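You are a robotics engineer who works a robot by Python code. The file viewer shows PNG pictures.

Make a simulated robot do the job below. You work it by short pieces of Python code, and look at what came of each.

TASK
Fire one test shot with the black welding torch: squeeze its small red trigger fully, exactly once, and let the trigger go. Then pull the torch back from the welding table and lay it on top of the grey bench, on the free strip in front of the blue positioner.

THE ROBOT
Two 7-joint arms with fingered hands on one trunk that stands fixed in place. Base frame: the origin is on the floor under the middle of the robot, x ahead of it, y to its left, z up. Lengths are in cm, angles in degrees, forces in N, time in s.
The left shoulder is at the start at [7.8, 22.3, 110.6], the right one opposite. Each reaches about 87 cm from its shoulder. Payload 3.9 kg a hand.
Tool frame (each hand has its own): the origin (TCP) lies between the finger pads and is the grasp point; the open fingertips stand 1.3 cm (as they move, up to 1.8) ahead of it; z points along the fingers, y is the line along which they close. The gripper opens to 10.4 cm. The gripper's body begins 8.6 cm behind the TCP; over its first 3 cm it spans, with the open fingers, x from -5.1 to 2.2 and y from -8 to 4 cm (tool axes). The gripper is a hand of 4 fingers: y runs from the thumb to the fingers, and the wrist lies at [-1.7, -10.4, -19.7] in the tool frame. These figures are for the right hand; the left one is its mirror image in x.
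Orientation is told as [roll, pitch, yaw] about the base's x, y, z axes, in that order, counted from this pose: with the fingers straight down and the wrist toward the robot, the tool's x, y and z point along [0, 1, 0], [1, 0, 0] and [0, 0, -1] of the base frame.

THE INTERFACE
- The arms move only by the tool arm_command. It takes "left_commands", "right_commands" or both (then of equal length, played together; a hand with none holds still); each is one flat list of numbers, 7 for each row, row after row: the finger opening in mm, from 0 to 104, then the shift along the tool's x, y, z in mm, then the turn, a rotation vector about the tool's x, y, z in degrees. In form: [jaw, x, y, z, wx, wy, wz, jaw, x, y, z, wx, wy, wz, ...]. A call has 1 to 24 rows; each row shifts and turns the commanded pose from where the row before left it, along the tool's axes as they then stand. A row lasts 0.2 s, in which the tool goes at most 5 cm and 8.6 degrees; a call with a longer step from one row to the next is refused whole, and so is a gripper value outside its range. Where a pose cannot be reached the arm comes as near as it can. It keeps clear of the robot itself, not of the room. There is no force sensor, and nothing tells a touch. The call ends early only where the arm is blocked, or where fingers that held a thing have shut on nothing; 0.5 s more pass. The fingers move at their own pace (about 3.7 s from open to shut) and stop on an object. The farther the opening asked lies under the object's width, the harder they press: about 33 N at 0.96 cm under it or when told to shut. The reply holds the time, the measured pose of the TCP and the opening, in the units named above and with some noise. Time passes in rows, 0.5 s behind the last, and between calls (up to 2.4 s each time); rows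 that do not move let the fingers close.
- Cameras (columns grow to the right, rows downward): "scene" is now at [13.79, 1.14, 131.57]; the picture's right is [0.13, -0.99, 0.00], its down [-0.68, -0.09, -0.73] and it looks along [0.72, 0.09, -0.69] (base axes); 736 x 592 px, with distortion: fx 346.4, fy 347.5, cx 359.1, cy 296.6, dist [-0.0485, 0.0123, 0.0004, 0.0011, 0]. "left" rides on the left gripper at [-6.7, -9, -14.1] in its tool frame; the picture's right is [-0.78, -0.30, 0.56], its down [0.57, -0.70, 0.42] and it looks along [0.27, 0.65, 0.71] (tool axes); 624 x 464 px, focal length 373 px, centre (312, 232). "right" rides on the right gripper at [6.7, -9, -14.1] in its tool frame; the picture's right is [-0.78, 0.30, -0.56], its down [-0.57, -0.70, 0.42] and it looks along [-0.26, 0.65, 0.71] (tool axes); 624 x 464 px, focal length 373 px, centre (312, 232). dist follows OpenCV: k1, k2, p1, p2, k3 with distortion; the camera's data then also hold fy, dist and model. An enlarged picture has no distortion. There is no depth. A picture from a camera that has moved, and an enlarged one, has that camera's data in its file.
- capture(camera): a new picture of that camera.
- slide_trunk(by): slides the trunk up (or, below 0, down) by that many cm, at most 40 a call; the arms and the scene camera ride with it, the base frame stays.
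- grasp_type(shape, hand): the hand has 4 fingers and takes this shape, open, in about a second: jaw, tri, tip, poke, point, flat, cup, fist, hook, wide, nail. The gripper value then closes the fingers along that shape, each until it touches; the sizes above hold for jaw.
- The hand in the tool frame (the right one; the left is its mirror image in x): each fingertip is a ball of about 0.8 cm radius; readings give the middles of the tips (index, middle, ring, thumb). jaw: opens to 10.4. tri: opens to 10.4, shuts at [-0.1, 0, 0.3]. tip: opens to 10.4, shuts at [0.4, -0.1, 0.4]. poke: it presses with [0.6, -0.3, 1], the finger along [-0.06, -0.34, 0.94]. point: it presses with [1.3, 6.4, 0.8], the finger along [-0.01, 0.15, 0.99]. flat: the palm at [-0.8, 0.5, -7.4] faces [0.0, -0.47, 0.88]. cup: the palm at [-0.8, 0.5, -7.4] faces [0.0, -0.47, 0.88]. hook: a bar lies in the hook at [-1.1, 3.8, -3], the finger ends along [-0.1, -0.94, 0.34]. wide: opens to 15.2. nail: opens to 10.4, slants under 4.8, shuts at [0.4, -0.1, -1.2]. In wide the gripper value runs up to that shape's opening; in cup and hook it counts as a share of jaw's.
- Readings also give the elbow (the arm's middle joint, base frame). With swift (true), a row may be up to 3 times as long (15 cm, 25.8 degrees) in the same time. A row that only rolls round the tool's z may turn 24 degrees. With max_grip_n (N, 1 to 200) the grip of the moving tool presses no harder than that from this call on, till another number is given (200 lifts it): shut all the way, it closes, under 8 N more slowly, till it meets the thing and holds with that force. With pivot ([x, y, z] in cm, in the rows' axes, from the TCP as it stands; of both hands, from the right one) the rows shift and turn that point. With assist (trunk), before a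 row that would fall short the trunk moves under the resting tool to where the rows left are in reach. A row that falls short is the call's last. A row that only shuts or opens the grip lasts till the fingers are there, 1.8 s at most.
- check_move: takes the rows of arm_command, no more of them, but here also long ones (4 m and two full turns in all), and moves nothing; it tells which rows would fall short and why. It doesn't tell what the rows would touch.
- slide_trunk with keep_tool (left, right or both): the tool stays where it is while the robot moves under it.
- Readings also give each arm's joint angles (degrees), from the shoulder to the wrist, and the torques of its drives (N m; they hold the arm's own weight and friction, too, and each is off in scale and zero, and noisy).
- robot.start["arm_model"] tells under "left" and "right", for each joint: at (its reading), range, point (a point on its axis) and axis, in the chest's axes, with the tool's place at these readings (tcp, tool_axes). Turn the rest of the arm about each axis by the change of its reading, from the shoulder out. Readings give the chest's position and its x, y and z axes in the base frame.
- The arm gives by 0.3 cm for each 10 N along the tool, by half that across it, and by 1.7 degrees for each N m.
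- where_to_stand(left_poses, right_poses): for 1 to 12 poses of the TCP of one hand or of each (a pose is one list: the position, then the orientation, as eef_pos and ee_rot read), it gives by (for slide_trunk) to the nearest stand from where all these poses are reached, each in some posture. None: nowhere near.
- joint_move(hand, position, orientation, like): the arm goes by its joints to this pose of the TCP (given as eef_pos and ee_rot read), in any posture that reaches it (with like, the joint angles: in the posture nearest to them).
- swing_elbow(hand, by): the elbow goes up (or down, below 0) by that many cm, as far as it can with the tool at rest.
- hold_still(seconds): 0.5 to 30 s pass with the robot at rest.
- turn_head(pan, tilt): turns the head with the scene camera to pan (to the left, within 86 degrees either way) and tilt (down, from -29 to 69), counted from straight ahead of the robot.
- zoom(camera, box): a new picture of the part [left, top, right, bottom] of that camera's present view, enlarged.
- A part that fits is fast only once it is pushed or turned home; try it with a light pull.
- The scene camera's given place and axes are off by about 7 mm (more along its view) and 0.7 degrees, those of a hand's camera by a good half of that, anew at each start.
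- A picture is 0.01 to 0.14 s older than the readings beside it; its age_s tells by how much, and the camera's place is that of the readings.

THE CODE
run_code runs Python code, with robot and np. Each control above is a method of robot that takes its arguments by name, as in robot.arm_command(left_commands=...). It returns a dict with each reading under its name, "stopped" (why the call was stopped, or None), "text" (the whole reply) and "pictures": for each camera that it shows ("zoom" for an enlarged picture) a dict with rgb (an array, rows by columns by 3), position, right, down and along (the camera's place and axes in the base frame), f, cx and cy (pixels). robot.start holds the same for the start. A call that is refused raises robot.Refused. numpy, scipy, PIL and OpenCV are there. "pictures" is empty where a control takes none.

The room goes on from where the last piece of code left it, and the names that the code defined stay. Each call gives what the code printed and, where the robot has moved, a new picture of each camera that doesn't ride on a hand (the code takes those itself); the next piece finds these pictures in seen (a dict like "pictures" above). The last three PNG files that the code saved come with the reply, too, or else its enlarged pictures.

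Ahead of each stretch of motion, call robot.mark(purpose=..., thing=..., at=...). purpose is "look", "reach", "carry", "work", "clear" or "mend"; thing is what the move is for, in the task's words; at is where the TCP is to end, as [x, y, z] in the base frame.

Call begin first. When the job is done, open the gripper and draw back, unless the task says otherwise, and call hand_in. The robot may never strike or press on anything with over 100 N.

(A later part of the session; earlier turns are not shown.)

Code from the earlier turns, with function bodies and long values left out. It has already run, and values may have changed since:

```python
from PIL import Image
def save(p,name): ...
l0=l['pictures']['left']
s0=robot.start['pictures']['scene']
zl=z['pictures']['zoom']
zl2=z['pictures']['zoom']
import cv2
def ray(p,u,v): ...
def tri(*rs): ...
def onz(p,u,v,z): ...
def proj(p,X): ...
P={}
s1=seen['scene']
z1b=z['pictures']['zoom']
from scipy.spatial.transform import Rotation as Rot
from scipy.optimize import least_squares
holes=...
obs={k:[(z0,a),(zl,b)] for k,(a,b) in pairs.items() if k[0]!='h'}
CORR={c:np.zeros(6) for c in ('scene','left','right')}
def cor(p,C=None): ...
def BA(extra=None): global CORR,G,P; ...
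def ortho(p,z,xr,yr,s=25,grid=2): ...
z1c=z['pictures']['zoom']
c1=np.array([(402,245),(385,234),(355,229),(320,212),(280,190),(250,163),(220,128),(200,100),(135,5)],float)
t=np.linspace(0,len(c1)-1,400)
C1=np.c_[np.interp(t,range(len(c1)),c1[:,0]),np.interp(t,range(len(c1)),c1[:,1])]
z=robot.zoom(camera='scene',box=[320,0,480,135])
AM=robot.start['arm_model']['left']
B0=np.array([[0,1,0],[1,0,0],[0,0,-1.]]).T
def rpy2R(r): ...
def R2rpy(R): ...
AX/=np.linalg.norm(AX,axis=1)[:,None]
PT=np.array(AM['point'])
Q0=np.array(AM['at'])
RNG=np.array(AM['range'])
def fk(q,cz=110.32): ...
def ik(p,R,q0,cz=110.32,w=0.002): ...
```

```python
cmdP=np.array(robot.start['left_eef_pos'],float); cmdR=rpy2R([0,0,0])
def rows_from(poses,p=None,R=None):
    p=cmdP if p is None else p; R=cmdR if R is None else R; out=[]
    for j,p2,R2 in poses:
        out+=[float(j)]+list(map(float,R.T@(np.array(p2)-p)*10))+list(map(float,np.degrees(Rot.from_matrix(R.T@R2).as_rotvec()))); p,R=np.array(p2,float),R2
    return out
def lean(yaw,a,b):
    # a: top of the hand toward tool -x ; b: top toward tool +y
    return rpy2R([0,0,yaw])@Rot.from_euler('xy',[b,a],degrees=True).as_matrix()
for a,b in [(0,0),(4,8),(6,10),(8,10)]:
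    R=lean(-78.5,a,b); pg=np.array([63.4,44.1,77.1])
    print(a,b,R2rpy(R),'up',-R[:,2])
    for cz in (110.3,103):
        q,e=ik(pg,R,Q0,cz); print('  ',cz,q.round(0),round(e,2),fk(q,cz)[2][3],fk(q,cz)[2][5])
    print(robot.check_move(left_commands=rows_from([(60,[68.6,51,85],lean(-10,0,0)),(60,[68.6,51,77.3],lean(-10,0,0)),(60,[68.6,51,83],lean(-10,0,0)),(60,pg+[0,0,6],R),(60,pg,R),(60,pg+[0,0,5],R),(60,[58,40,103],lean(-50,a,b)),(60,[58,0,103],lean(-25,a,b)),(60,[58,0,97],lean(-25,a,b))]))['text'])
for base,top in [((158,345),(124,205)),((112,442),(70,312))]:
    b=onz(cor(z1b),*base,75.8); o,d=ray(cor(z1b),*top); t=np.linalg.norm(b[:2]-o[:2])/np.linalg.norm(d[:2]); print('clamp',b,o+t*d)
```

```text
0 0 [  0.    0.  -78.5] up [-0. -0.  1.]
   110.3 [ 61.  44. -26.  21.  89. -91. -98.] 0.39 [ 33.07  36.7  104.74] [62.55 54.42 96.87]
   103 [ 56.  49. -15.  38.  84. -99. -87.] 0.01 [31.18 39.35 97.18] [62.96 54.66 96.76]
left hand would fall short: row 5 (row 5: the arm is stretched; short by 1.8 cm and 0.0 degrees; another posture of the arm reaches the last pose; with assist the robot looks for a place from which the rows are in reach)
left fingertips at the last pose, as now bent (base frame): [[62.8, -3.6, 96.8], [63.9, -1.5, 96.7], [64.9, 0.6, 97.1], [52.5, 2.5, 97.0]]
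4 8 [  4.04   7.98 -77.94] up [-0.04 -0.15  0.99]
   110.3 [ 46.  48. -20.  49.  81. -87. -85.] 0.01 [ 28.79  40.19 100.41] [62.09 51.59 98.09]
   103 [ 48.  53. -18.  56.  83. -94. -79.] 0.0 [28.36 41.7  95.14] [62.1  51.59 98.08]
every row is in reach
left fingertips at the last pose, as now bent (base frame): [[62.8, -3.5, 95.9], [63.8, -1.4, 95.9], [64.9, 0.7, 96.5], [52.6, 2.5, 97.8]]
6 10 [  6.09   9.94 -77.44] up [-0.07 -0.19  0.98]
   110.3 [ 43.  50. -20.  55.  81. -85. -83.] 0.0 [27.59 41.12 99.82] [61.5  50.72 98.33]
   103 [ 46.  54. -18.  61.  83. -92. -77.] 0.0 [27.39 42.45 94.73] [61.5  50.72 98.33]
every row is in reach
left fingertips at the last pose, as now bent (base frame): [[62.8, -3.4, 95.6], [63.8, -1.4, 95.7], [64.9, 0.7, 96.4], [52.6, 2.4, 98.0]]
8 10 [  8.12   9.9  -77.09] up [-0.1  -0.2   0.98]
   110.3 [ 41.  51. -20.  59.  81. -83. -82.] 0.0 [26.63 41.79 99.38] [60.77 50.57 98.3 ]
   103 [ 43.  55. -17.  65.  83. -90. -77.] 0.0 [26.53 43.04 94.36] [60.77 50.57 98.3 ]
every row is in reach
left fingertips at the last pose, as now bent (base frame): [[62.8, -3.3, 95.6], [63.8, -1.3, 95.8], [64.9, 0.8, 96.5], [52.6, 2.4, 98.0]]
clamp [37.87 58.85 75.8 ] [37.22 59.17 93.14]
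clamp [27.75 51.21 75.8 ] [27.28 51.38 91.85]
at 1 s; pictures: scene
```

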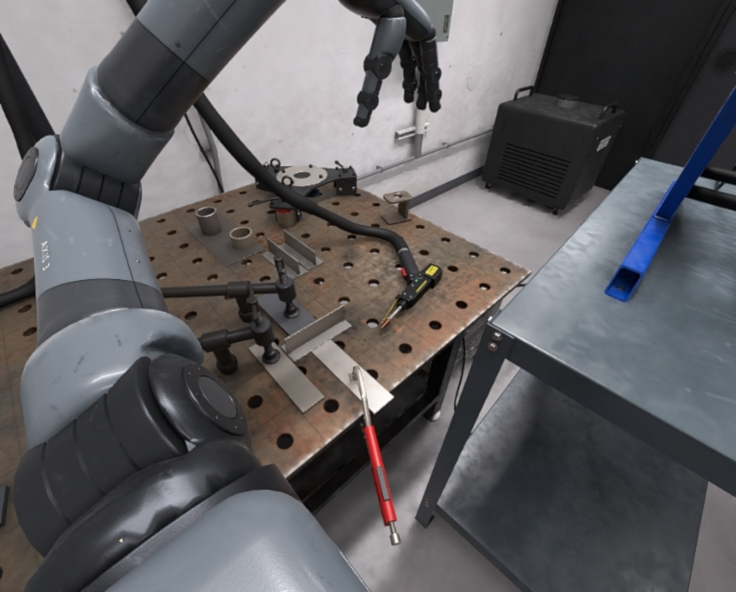

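```python
def show(r):
    print({k:r[k] for k in ('stopped','time_s','left_eef_pos','left_ee_rot','left_gripper_width','left_fingertips','left_joint angles','left_joint torques','left_elbow','chest position')})
robot.mark(purpose='reach',thing='small red trigger of the black welding torch',at=[68.8,50.6,77.3])
r=robot.grasp_type(shape='tip',hand='left'); show(r)
z=robot.zoom(camera='scene',box=[320,0,480,135]); save(z['pictures']['zoom'],'hand.png')
save(robot.capture(camera='left')['pictures']['left'],'l.png')
```

```text
{'stopped': None, 'time_s': 2.4, 'left_eef_pos': [46.61, 38.77, 120.46], 'left_ee_rot': [0.0, -0.1, -0.1], 'left_gripper_width': 9.82, 'left_fingertips': [[-1.2, 5.77, 0.29], [1.01, -0.33, -4.39], [2.98, -0.72, -5.13], [-0.07, -6.02, 0.04]], 'left_joint angles': [24.1, 96.5, 22.8, 113.1, 96.5, -97.0, 31.7], 'left_joint torques': [7.18, 15.01, 5.12, -3.2, -1.52, 0.66, -0.04], 'left_elbow': [12.16, 50.13, 116.6], 'chest position': [0.05, 0.1, 110.32]}
at 2 s; pictures: scene, hand.png, l.png
```

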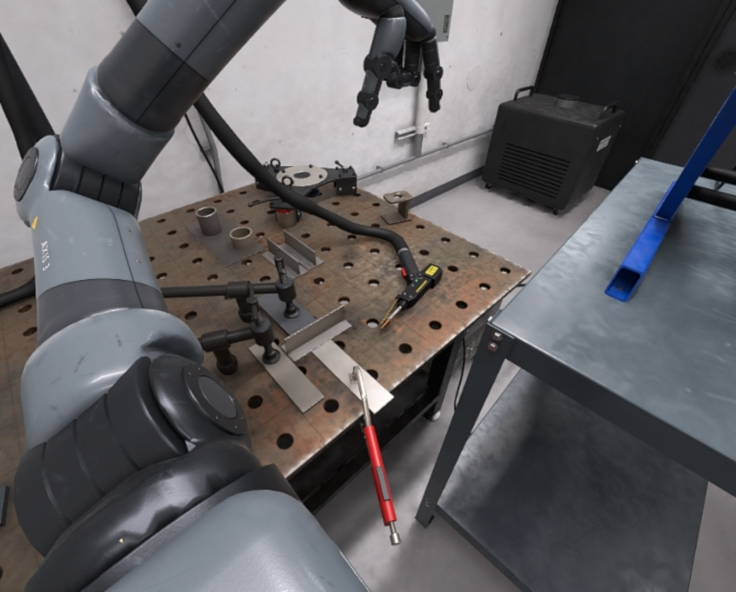

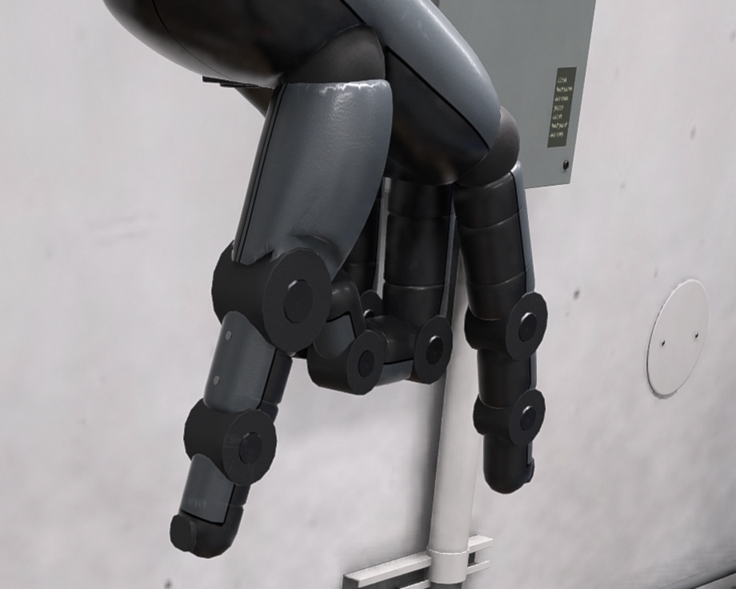

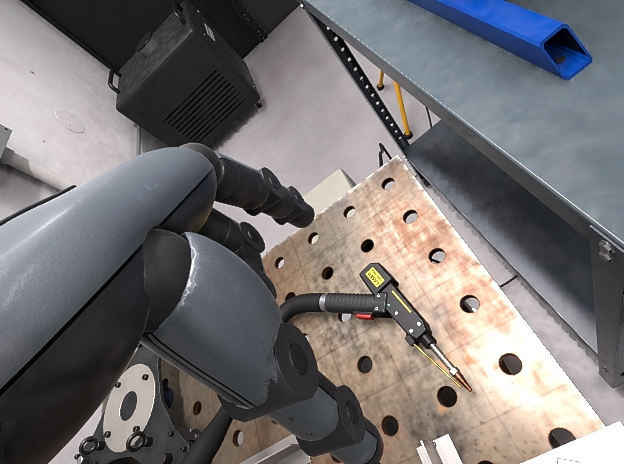

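```python
from scipy.interpolate import PchipInterpolator
cmdJ=104.
def plan(wps,step=3.5,astep=6.5,nmin=1):
    J=[cmdJ]+[w[0] for w in wps]; Pp=np.array([cmdP]+[w[1] for w in wps],float); Rs=[cmdR]+[w[2] for w in wps]
    V=np.array([np.degrees(Rot.from_matrix(R@cmdR.T).as_rotvec()) for R in Rs])
    d=np.maximum(np.linalg.norm(np.diff(Pp,axis=0),axis=1)/step,np.linalg.norm(np.diff(V,axis=0),axis=1)/astep)+1e-3
    u=np.r_[0,np.cumsum(d)]; F=PchipInterpolator(u,np.c_[J,Pp,V])
    uu=np.linspace(0,u[-1],600); Y=F(uu)
    L=np.r_[0,np.cumsum(np.maximum(np.linalg.norm(np.diff(Y[:,1:4],axis=0),axis=1)/step,np.linalg.norm(np.diff(Y[:,4:],axis=0),axis=1)/astep)+1e-9)]
    n=nmin
    while True:
        k=np.arange(n); w=np.minimum(1,np.minimum((k+1)/3,(n-k)/3.5))
        if w.sum()>=L[-1]: break
        n+=1
    Y=F(np.interp(np.cumsum(w)/w.sum()*L[-1],L,uu))
    return [(y[0],y[1:4],Rot.from_rotvec(np.radians(y[4:])).as_matrix()@cmdR) for y in Y]
def run(poses,**kw):
    global cmdP,cmdR,cmdJ,last
    last=robot.arm_command(left_commands=rows_from(poses),**kw)
    cmdJ,cmdP,cmdR=poses[-1][0],np.array(poses[-1][1],float),poses[-1][2]
    show(last); print('cmd',cmdP,R2rpy(cmdR),len(poses))
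    if last['stopped']: print(last['text'])
    return last
def cap(cam,box=None,name=None):
    p=robot.capture(camera=cam)['pictures'][cam] if box is None else robot.zoom(camera=cam,box=box)['pictures']['zoom']
    p['cam']=cam
    if name: save(p,name)
    return p
R1=lean(-10,0,0)
ps=plan([(58,[67.0,49.8,93],R1),(58,[68.7,50.8,85],R1)])
c=robot.check_move(left_commands=rows_from(ps)); print(len(ps),c['text'],c.keys())
if 'every row is in reach' in c['text']:
    run(ps); l1=cap('left',name='l1.png')
```

```text
16 every row is in reach
left fingertips at the last pose, as now bent (base frame): [[74.2, 48.6, 84.8], [68.6, 51.9, 89.6], [68.5, 53.8, 90.2], [62.8, 51.8, 85.0]] dict_keys(['stopped', 'text', 'every row is in reach', 'left fingertips at the last pose, as now bent (base frame)', 'pictures'])
{'stopped': None, 'time_s': 6.1, 'left_eef_pos': [68.58, 50.67, 85.09], 'left_ee_rot': [-0.1, 0.2, -10.2], 'left_gripper_width': 5.8, 'left_fingertips': [[-1.05, 3.63, 0.44], [1.09, -0.41, -4.55], [2.98, -0.61, -5.39], [0.01, -3.84, 0.2]], 'left_joint angles': [41.8, 61.7, -25.2, 63.2, 74.3, -60.3, -12.4], 'left_joint torques': [12.84, 17.99, 5.55, 3.52, -1.18, 0.74, 0.0], 'left_elbow': [24.37, 45.02, 103.17], 'chest position': [0.06, 0.1, 110.32]}
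cmd [68.7 50.8 85. ] [  0.   0. -10.] 16
at 6 s; pictures: scene, l1.png
```

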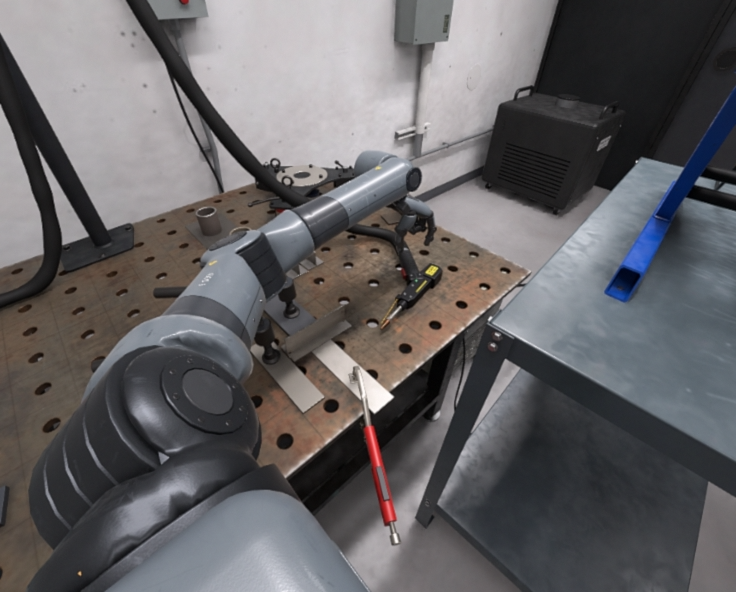

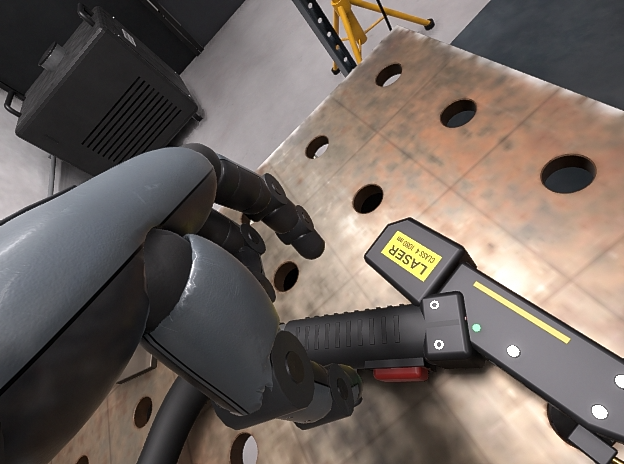

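```python
l1z=cap('left',[330,270,530,420],'l1z.png')
for k in ('led','sA','sB','s1','s2'): print(k,proj(cor(l1),P[k]),proj(cor(l1z),P[k]))
s2z=cap('scene',[365,205,475,300],'s2z.png')
```

```text
led [478.7  320.54] [462.62 156.36]
sA [435.78 298.63] [329.87  88.6 ]
sB [441.04 337.65] [346.13 209.3 ]
s1 [514.82 343.27] [574.35 226.68]
s2 [600.14 401.54] [838.27 406.92]
at 6 s; pictures: l1z.png, s2z.png
```

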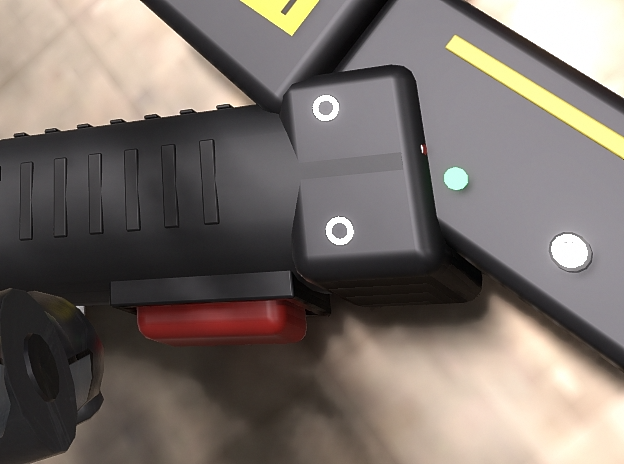

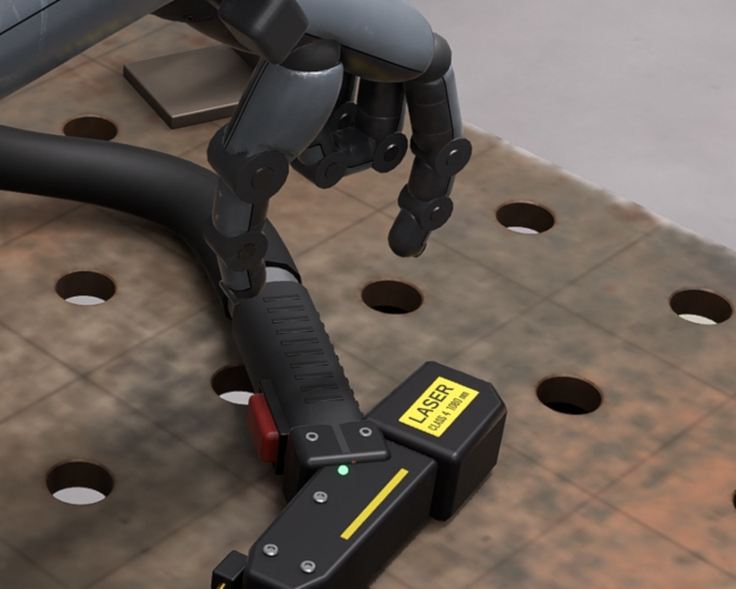

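```python
def tips(r): return np.array(r['left_eef_pos'])+np.array(r['left_fingertips'])@rpy2R(r['left_ee_rot']).T
T=tips(last); print(T); print(proj(cor(l1),T[0]),proj(cor(s2z),T[0]),proj(cor(s2z),T[3]))
for k,uv in {'led':(456,178.5),'sA':(326,108),'sB':(339.5,230.5),'s1':(570.5,251)}.items(): obs[k].append((l1z,uv))
obs['s2'].append((l1,(600,412)))
holes.append((l1,[(568,174),(458,113),(388.5,75),(317,147),(368,198.5)]))
known=[(l1,(308,243),T[0]),(s2z,(406,238),T[0])]
def BA():
    global CORR,P,G
    H=[]
    for p,L in holes:
        for uv in L:
            X=onz(cor(p),*uv,74.8); H.append((p,uv,round(X[0]/10)-6,round((X[1]-5)/10)-4))
    names=list(obs); X0=[tri(*[ray(cor(p),*uv) for p,uv in obs[k]])[0] for k in names]
    x0=np.r_[np.zeros(18),60,45,75,0,10,np.ravel(X0)]
    def res(x):
        C={'scene':x[:6],'left':x[6:12],'right':x[12:18]}; g=x[18:23]; Xs=x[23:].reshape(-1,3)
        r=list(x[:6]/[.4,.4,.7,.4,.4,.4])+list(x[6:12]/[.25,.25,.4,.25,.25,.25])+list(x[12:18]/[.25,.25,.4,.25,.25,.25])+[(g[4]-10)/0.02]
        c,s=np.cos(np.radians(g[3])),np.sin(np.radians(g[3])); cache={}
        def Q(p):
            if id(p) not in cache: cache[id(p)]=cor(p,C)
            return cache[id(p)]
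        for p,uv,i,j in H:
            X=g[:3]+g[4]*np.array([c*i-s*j,s*i+c*j,0]); r+=list((proj(Q(p),X)-uv)/(.5+p['f']/1500))
        for k,X in zip(names,Xs):
            for p,uv in obs[k]: r+=list((proj(Q(p),X)-uv)/(.5+p['f']/1500))
        for p,uv,X in known: r+=list((proj(Q(p),X)-uv)/(0.12*p['f']/np.linalg.norm(X-p['position'])))
        r.append((Xs[names.index('dot1')][2]-Xs[names.index('dot2')][2])/0.05)
        return np.array(r)
    S=least_squares(res,x0); x=S.x
    CORR={'scene':x[:6],'left':x[6:12],'right':x[12:18]}; G=x[18:23]; P=dict(zip(names,x[23:].reshape(-1,3)))
    print('rms',np.sqrt(np.mean(S.fun**2)),'max',abs(S.fun).max()); print(CORR,G)
    for k in P: print(k,P[k])
BA()
print(proj(cor(l1),T[0]),proj(cor(s2z),T[0]),proj(cor(s2z),T[3]))
print('housing top outer hose end',tri(ray(cor(l1z),111,305),ray(cor(zl2),209,271),ray(cor(z1c),224,273)))
print('housing top outer head end',tri(ray(cor(l1z),293,295),ray(cor(zl2),324,278),ray(cor(z1c),262,377)))
print('housing bottom outer head end',tri(ray(cor(l1z),330,316),ray(cor(zl2),357,297),ray(cor(z1c),253,453)))
Image.fromarray(ortho(l1,77.2,(60,76),(40,56),50,1)).save('o2.png')
Image.fromarray(ortho(l1,78.2,(56,76),(38,56),45,1)).save('o3.png')
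```

```text
[[71.97 48.99 84.64]
 [68.39 51.82 89.64]
 [68.53 53.72 90.48]
 [64.8  51.36 84.9 ]]
[310.61 239.25] [403.85 231.2 ] [237.48 269.1 ]
rms 0.38410613836142504 max 2.362016257649001
{'scene': array([ 0.16, -0.19,  0.33, -0.02,  0.1 , -0.02]), 'left': array([ 0.17, -0.43, -0.08, -0.59, -0.29, -0.06]), 'right': array([-0.  , -0.04, -0.24,  0.05,  0.03,  0.03])} [59.95 44.95 74.87  0.06  9.99]
led [65.25 45.68 78.26]
sA [67.59 46.53 78.41]
sB [65.76 47.77 78.42]
s1 [63.31 45.15 78.28]
s2 [59.57 44.34 78.32]
s3 [59.94 42.78 78.29]
tip [48.84 41.19 76.69]
wire [49.89 42.22 76.63]
ystart [67.02 44.01 78.29]
yend [62.33 43.04 78.1 ]
bolt [72.01  9.44 95.18]
dot1 [57.33 -3.55 95.28]
dot2 [70.27 -5.64 95.28]
[310.15 243.71] [408.86 234.83] [242.41 272.56]
housing top outer hose end (array([67.63, 52.24, 77.77]), np.float64(0.04970289291705544))
housing top outer head end (array([65.62, 49.25, 77.71]), np.float64(0.04047563450929289))
housing bottom outer head end (array([65.6 , 49.26, 75.63]), np.float64(0.04602497221515917))
at 6 s; pictures: o2.png, o3.png
```

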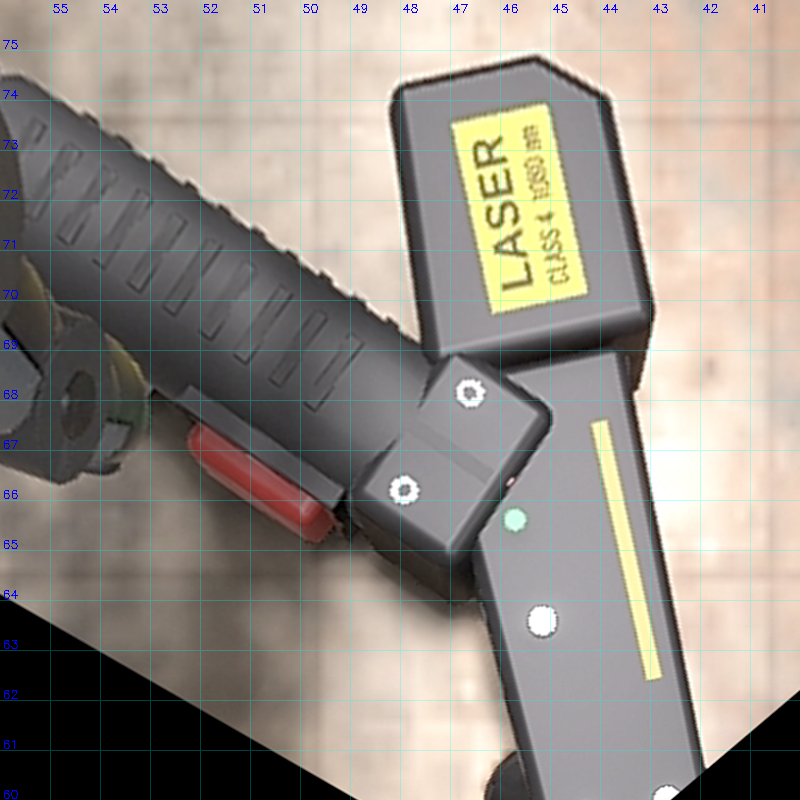

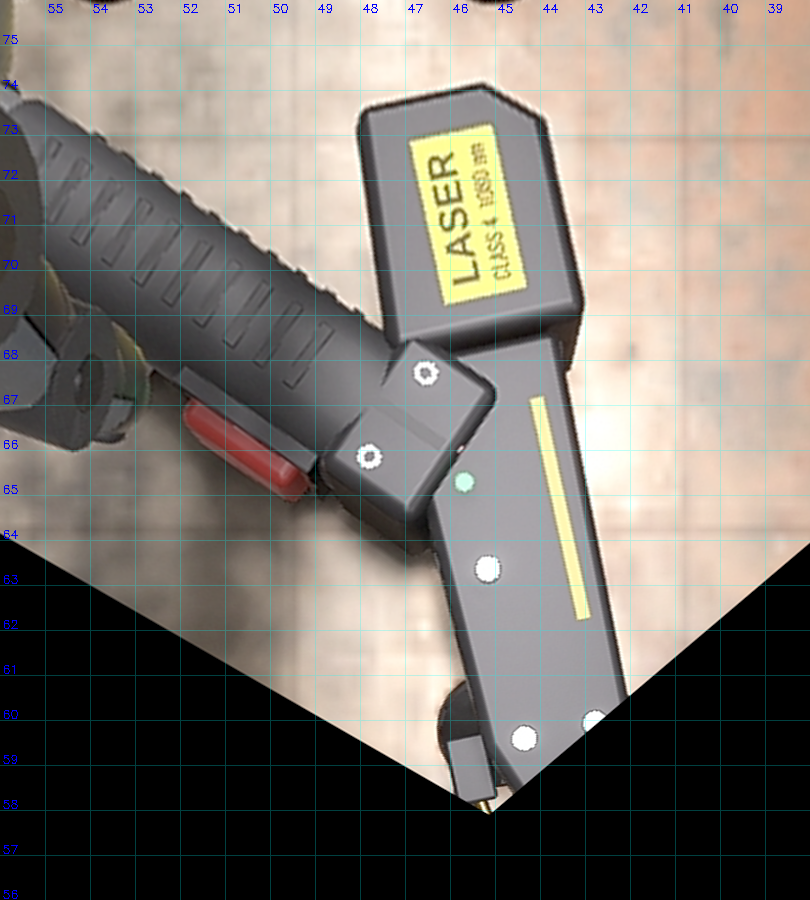

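```python
robot.mark(purpose='reach',thing='small red trigger of the black welding torch',at=[68.8,51.2,77.0])
R1=lean(-12,0,0)
run(plan([(58,[68.85,51.28,80.5],R1),(58,[68.85,51.28,76.95],R1)],step=2.2))
l2=cap('left',name='l2.png'); l2z=cap('left',[260,210,480,440],'l2z.png'); s3z=cap('scene',[380,235,450,295],'s3z.png')
print(tips(last))
```

```text
{'stopped': None, 'time_s': 7.6, 'left_eef_pos': [68.99, 51.31, 77.05], 'left_ee_rot': [0.2, 0.1, -11.7], 'left_gripper_width': 5.8, 'left_fingertips': [[-1.05, 3.63, 0.44], [1.09, -0.41, -4.55], [2.98, -0.61, -5.39], [0.01, -3.84, 0.2]], 'left_joint angles': [42.1, 55.1, -28.3, 51.7, 76.3, -52.8, -22.4], 'left_joint torques': [13.84, 17.38, 4.48, 3.76, -1.07, 0.68, 0.01], 'left_elbow': [26.19, 42.51, 100.59], 'chest position': [0.07, 0.1, 110.31]}
cmd [68.85 51.28 76.95] [  0.   0. -12.] 6
[[72.33 49.55 76.6 ]
 [68.81 52.44 81.6 ]
 [69.   54.33 82.45]
 [65.23 52.1  76.86]]
at 8 s; pictures: scene, l2.png, l2z.png, s3z.png
```

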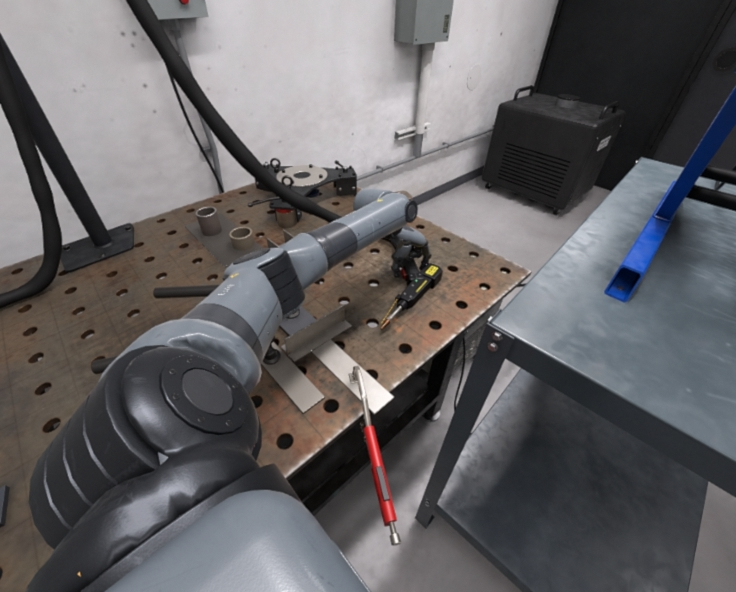

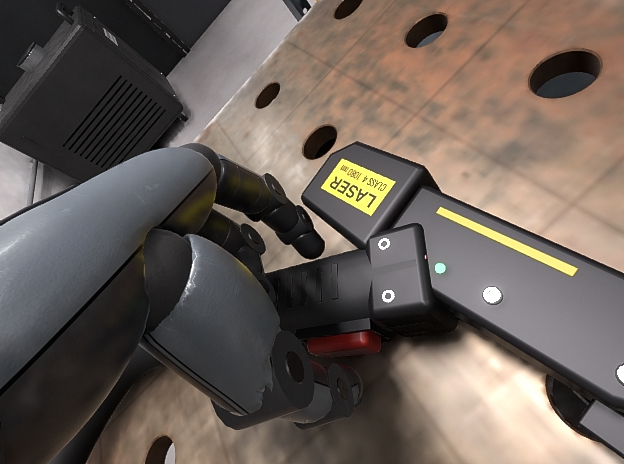

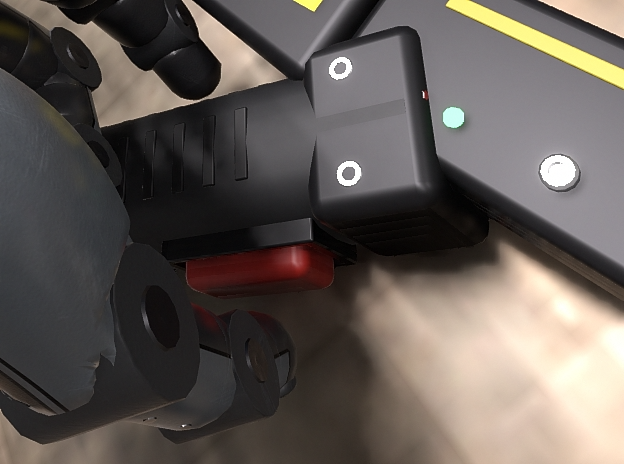

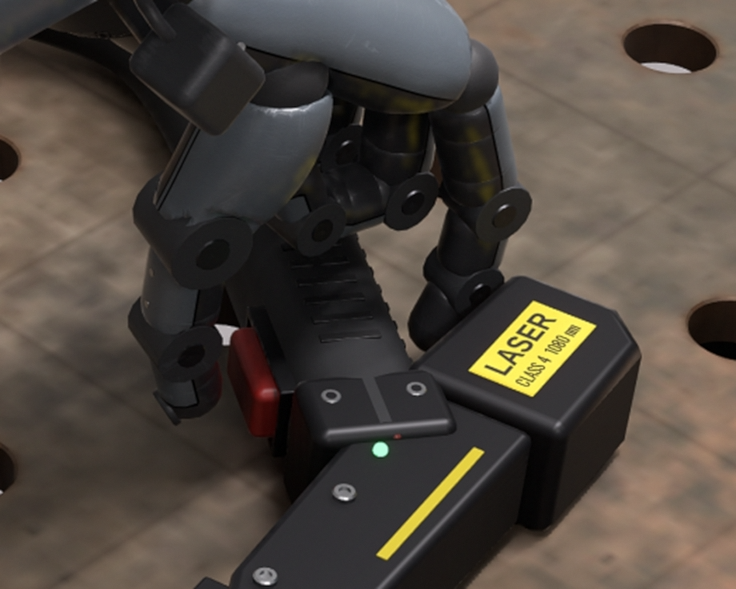

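```python
T=tips(last)
for k,a,b in [('led',(453.5,117.5),(380,449.5)),('sA',(340,68),(415.5,389)),('sB',(349,173.5),(331.5,396.5)),('s1',(559,172),(344,492))]:
    print(k,P[k],tri(ray(cor(l2z),*a),ray(cor(s3z),*b)))
print('index',T[0],tri(ray(cor(l2z),192,72),ray(cor(s3z),436,323)))
def overlay(p,pts,name,rad=0.8):
    im=(255*(np.asarray(p['rgb'])/255.)**0.6).astype(np.uint8).copy(); q=cor(p)
    for X,rr in pts:
        uv=proj(q,X); r_=rr*q['f']/((np.array(X)-q['position'])@q['along']); cv2.circle(im,tuple(int(a) for a in uv),max(2,int(r_)),(0,255,0),1)
    Image.fromarray(im).save(name)
pts=[(T[0],.8),(T[3],.8),([66.2,51.03,76.7],0),([66.5,51.35,76.85],0.1)]
overlay(l2z,pts,'a.png');overlay(s3z,pts,'b.png')
```

```text
led [65.25 45.68 78.26] (array([65.32, 45.65, 78.25]), np.float64(0.06003387600287922))
sA [67.59 46.53 78.41] (array([67.62, 46.5 , 78.46]), np.float64(0.07702514864922672))
sB [65.76 47.77 78.42] (array([65.85, 47.74, 78.4 ]), np.float64(0.05485841085356152))
s1 [63.31 45.15 78.28] (array([63.38, 45.13, 78.29]), np.float64(0.05879960674478427))
index [72.33 49.55 76.6 ] (array([72.22, 49.45, 76.49]), np.float64(0.038955371952092435))
at 8 s; pictures: a.png, b.png
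```

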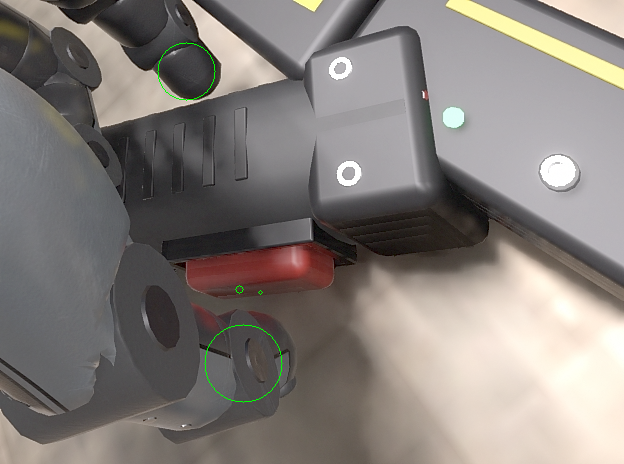

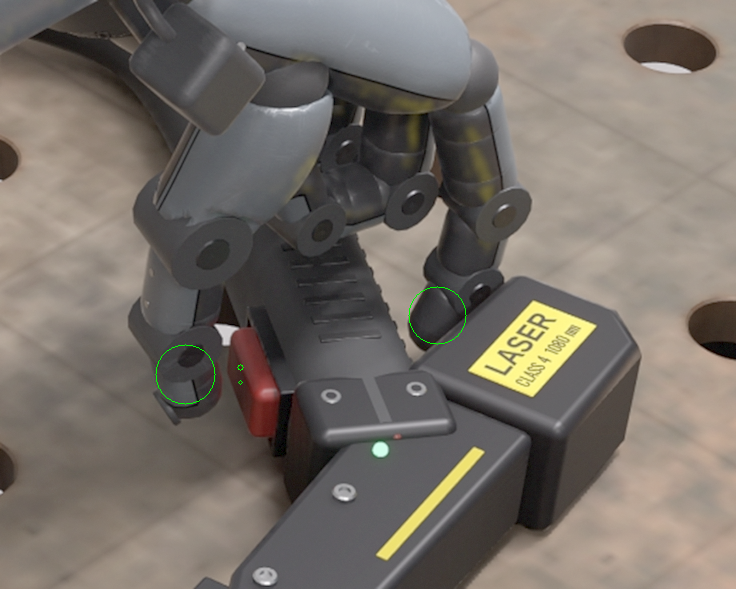

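```python
robot.mark(purpose='work',thing='small red trigger of the black welding torch',at=[68.9,51.3,77.0])
run([(25,cmdP,cmdR)],max_grip_n=25)
l3z=cap('left',[260,210,480,440],'l3z.png'); s4z=cap('scene',[380,235,450,295],'s4z.png'); cap('scene',[340,230,470,350],'s4w.png')
print(tips(last))
```

```text
{'stopped': None, 'time_s': 8.9, 'left_eef_pos': [68.94, 51.34, 77.06], 'left_ee_rot': [0.2, 0.2, -11.6], 'left_gripper_width': 3.68, 'left_fingertips': [[-0.91, 2.34, 0.48], [1.04, -0.18, -5.22], [2.97, -0.71, -6.05], [0.02, -2.83, 0.33]], 'left_joint angles': [42.0, 55.2, -28.3, 51.9, 76.2, -52.8, -22.2], 'left_joint torques': [14.11, 18.12, 5.03, 4.19, -1.03, 1.09, -0.04], 'left_elbow': [26.18, 42.97, 100.87], 'chest position': [0.05, 0.1, 110.31]}
cmd [68.85 51.28 76.95] [  0.   0. -12.] 1
[[71.05 49.98 76.57]
 [68.99 52.37 82.28]
 [68.86 54.37 83.12]
 [66.17 51.93 76.74]]
at 9 s; pictures: scene, l3z.png, s4z.png, s4w.png
```

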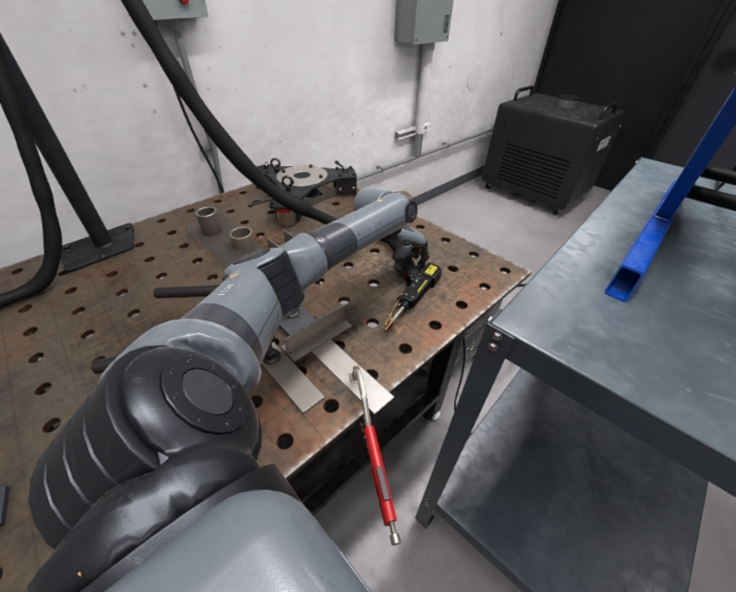

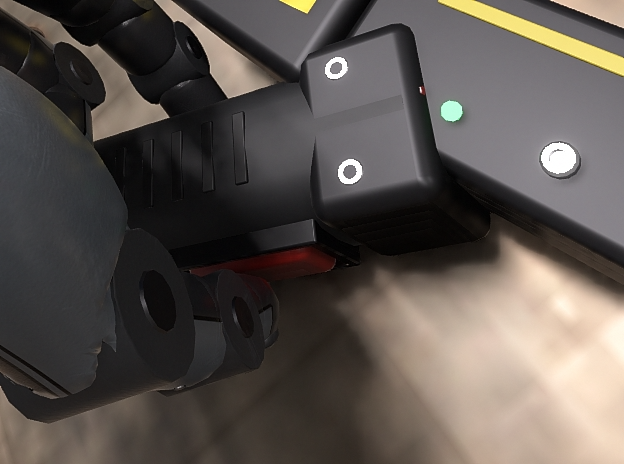

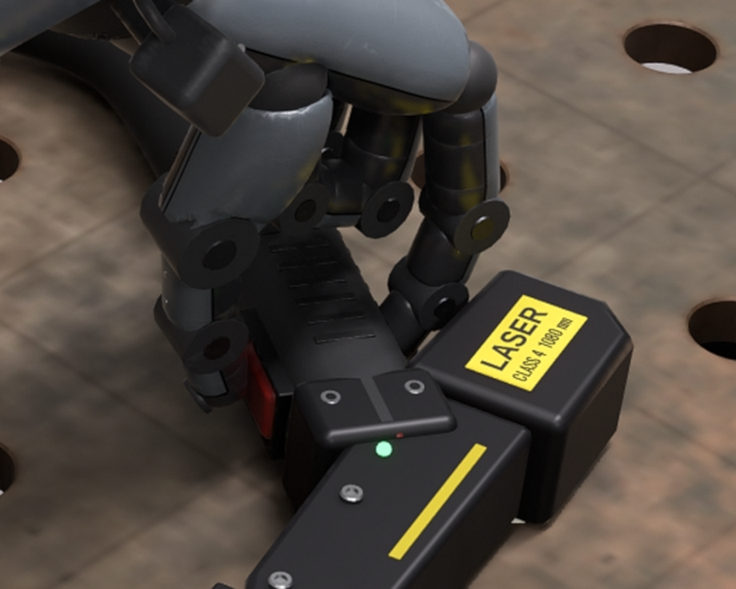

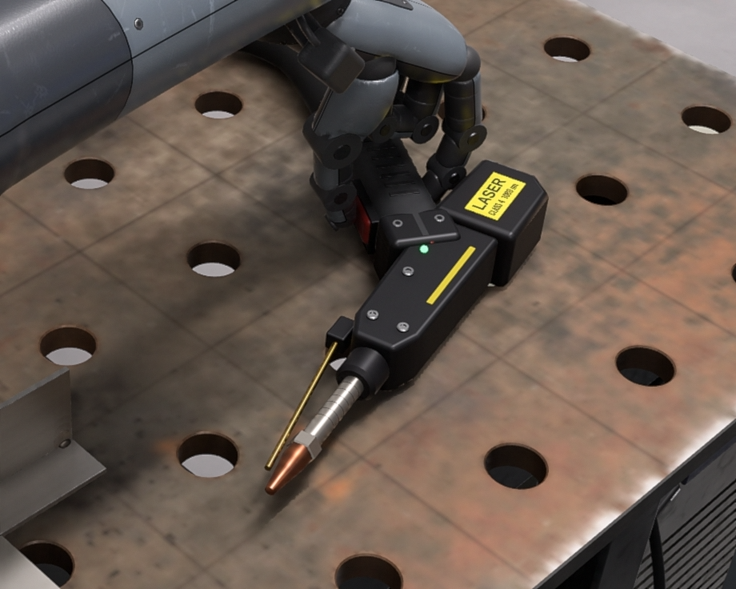

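```python
def bright(p,name,g=0.55): Image.fromarray((255*(np.asarray(p['rgb'])/255.)**g).astype(np.uint8)).save(name)
a=cap('left',[295,300,405,385]); bright(a,'a.png'); a_hold=a
b=cap('scene',[392,260,420,285]); bright(b,'b.png')
im=np.hstack([cv2.resize(np.asarray(p['rgb'])[190:320,150:380],None,fx=2.5,fy=2.5,interpolation=cv2.INTER_CUBIC) for p in (l2z,l3z)])
bright({'rgb':im},'c.png')
```

```text
at 9 s; pictures: a.png, b.png, c.png
```

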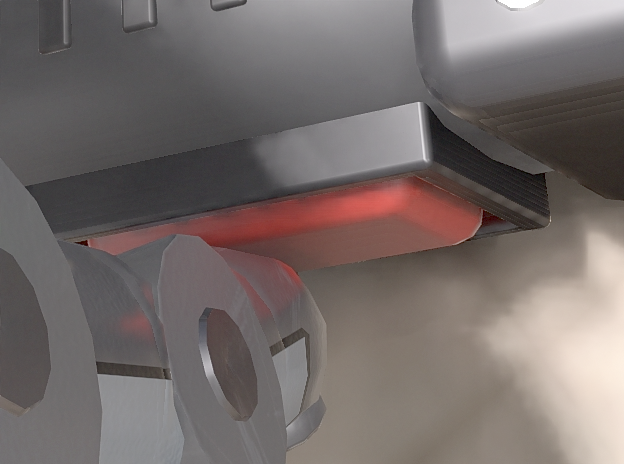

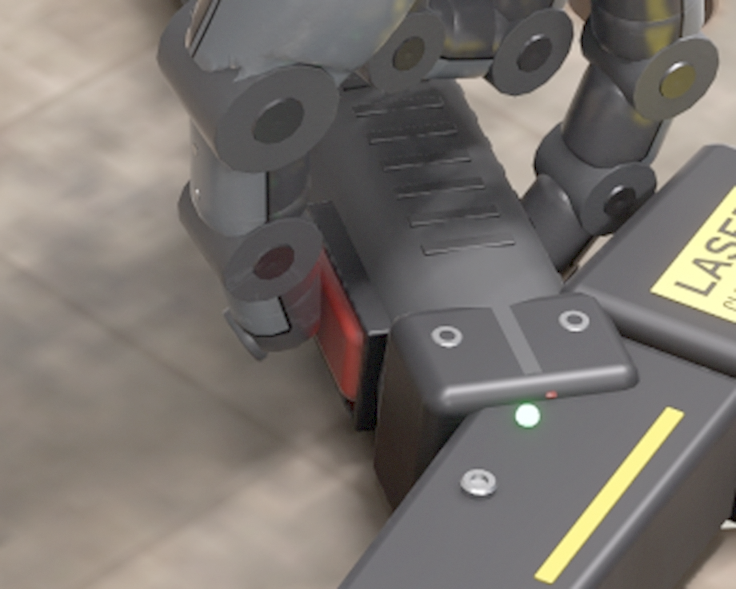

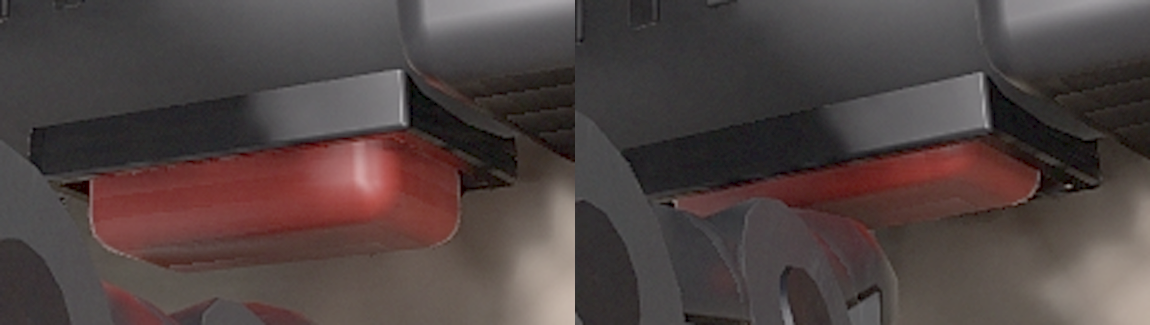

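```python
run([(18,cmdP,cmdR)],max_grip_n=35)
a=cap('left',[295,300,405,385]); bright({'rgb':np.hstack([a_hold['rgb'],a['rgb']])},'a.png')
```

```text
{'stopped': None, 'time_s': 10.0, 'left_eef_pos': [68.94, 51.33, 77.07], 'left_ee_rot': [0.2, 0.1, -11.7], 'left_gripper_width': 2.9, 'left_fingertips': [[-0.9, 2.2, 0.4], [1.16, -0.34, -5.73], [2.99, -0.4, -6.41], [0.14, -2.61, 0.29]], 'left_joint angles': [41.9, 55.3, -28.2, 52.0, 76.2, -52.7, -22.2], 'left_joint torques': [14.93, 17.83, 5.34, 3.81, -1.21, 0.97, -0.13], 'left_elbow': [26.18, 42.97, 100.87], 'chest position': [0.05, 0.1, 110.31]}
cmd [68.85 51.28 76.95] [  0.   0. -12.] 1
at 10 s; pictures: scene, a.png
```

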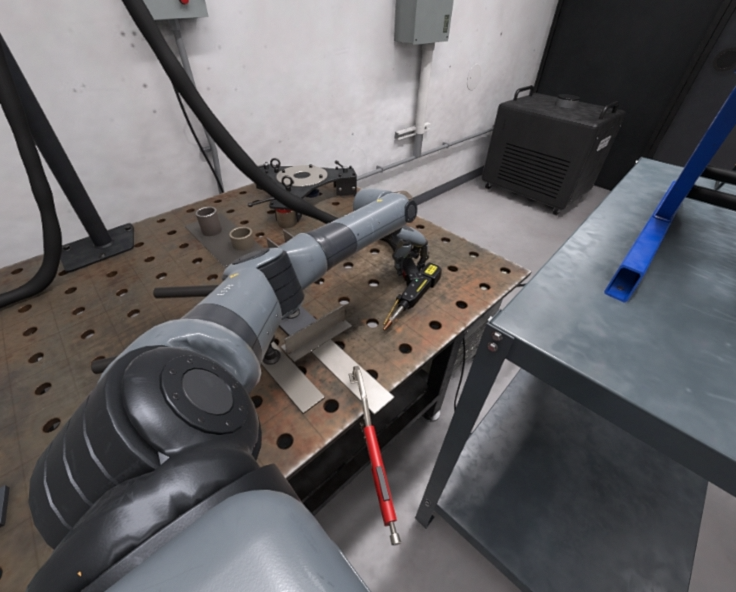

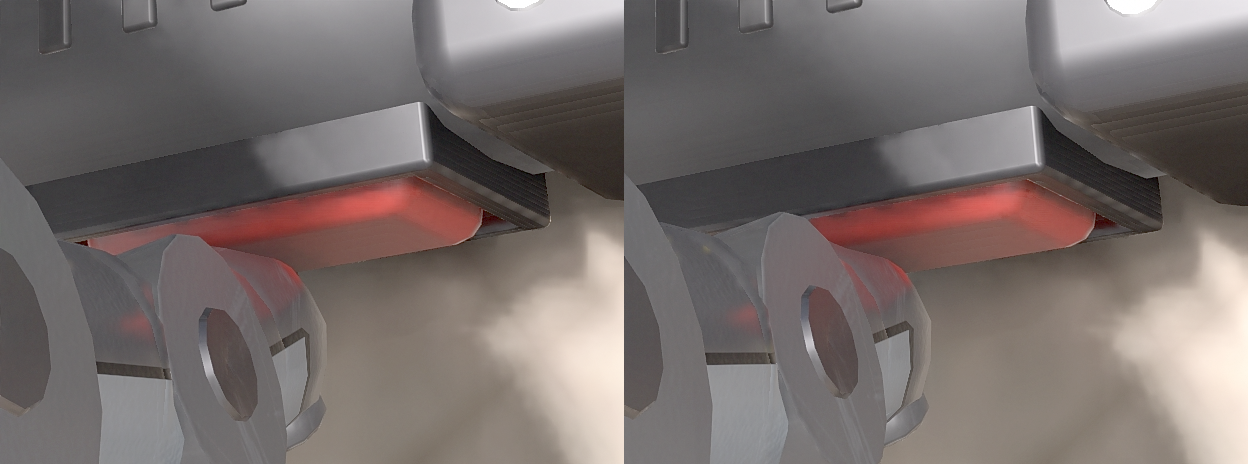

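```python
robot.mark(purpose='clear',thing='small red trigger of the black welding torch',at=[68.9,51.3,77.0])
run([(58,cmdP,cmdR)])
l4=cap('left',name='l4.png'); l4z=cap('left',[260,210,480,440],'l4z.png'); s5z=cap('scene',[340,230,470,350],'s5z.png')
print(tips(last))
```

```text
{'stopped': None, 'time_s': 12.0, 'left_eef_pos': [68.78, 51.21, 77.08], 'left_ee_rot': [0.4, 0.0, -12.0], 'left_gripper_width': 6.09, 'left_fingertips': [[-0.97, 3.5, 0.41], [1.18, -0.33, -4.64], [2.92, -0.7, -5.38], [-0.06, -3.86, 0.32]], 'left_joint angles': [42.1, 55.2, -28.2, 51.8, 76.5, -52.9, -22.7], 'left_joint torques': [13.75, 15.7, 4.52, 4.33, -0.53, 0.67, -0.02], 'left_elbow': [26.33, 42.65, 100.83], 'chest position': [0.05, 0.12, 110.31]}
cmd [68.85 51.28 76.95] [  0.   0. -12.] 1
[[72.   49.54 76.66]
 [68.7  52.4  81.73]
 [68.69 54.17 82.48]
 [64.99 51.96 76.76]]
at 12 s; pictures: scene, l4.png, l4z.png, s5z.png
```

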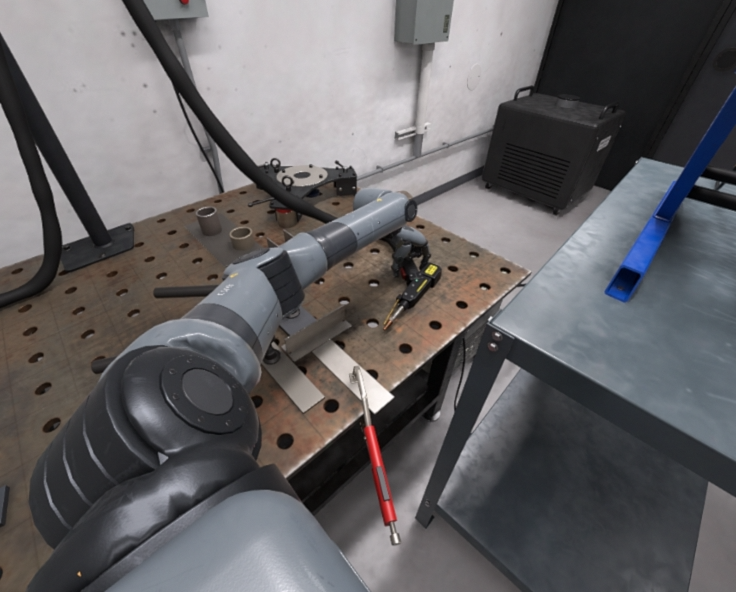

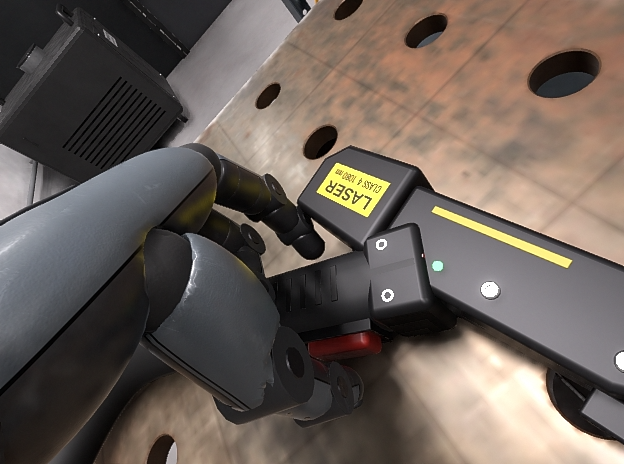

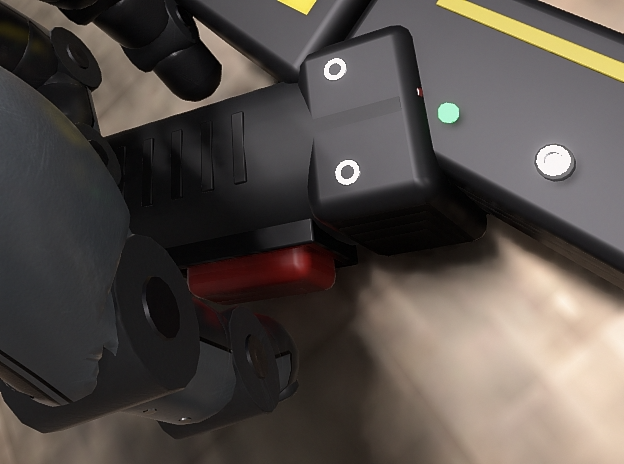

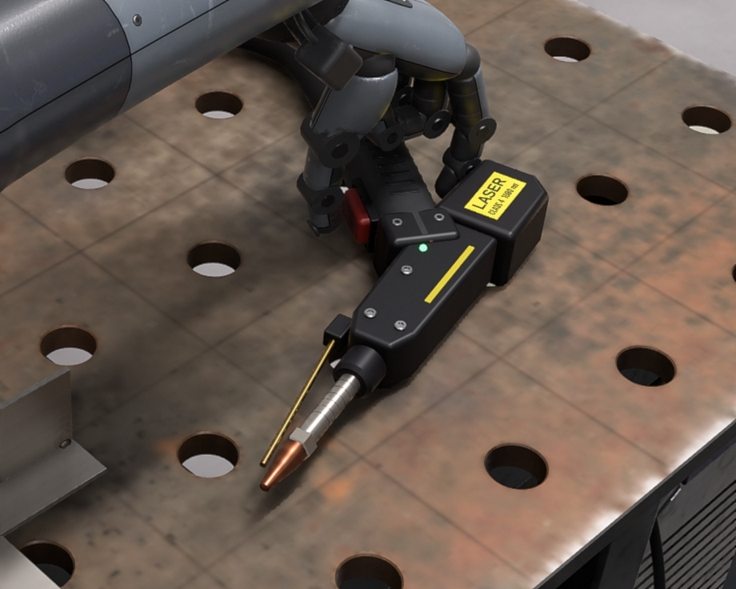

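```python
MODEL={k:P[k].copy() for k in ('led','sA','sB','s1','s2','s3','tip','wire')}
C0=np.array([65.,45.,76.7])
def fitT(ob,x0=None):
    def f(x):
        R=Rot.from_rotvec(np.radians(x[3:])).as_matrix()
        return np.concatenate([(proj(cor(p),R@(MODEL[k]-C0)+C0+x[:3])-uv)/(.5+p['f']/1500) for p,d in ob for k,uv in d.items()])
    S=least_squares(f,np.zeros(6) if x0 is None else x0); print('fit',S.x,'rms',np.sqrt(np.mean(S.fun**2)))
    R=Rot.from_rotvec(np.radians(S.x[3:])).as_matrix()
    return R,C0+S.x[:3]-R@C0
RT,tT=fitT([(l4z,{'led':(448.5,112.5),'sA':(334.5,69),'sB':(347,172),'s1':(554,161)}),(s5z,{'led':(423,247.5),'sA':(439,217),'sB':(397,222),'s1':(406.5,269.5),'s2':(370,313),'s3':(400.5,325),'tip':(263,488),'wire':(262,464)})])
hz1=cap('scene',[100,0,240,115],'a.png'); hz2=cap('scene',[180,90,350,230],'b.png'); hz3=cap('scene',[0,0,300,310],'c.png')
```

```text
fit [ 0.17 -0.07  0.07 -1.04 -0.45  1.68] rms 0.8346701859384835
at 12 s; pictures: a.png, b.png, c.png
```

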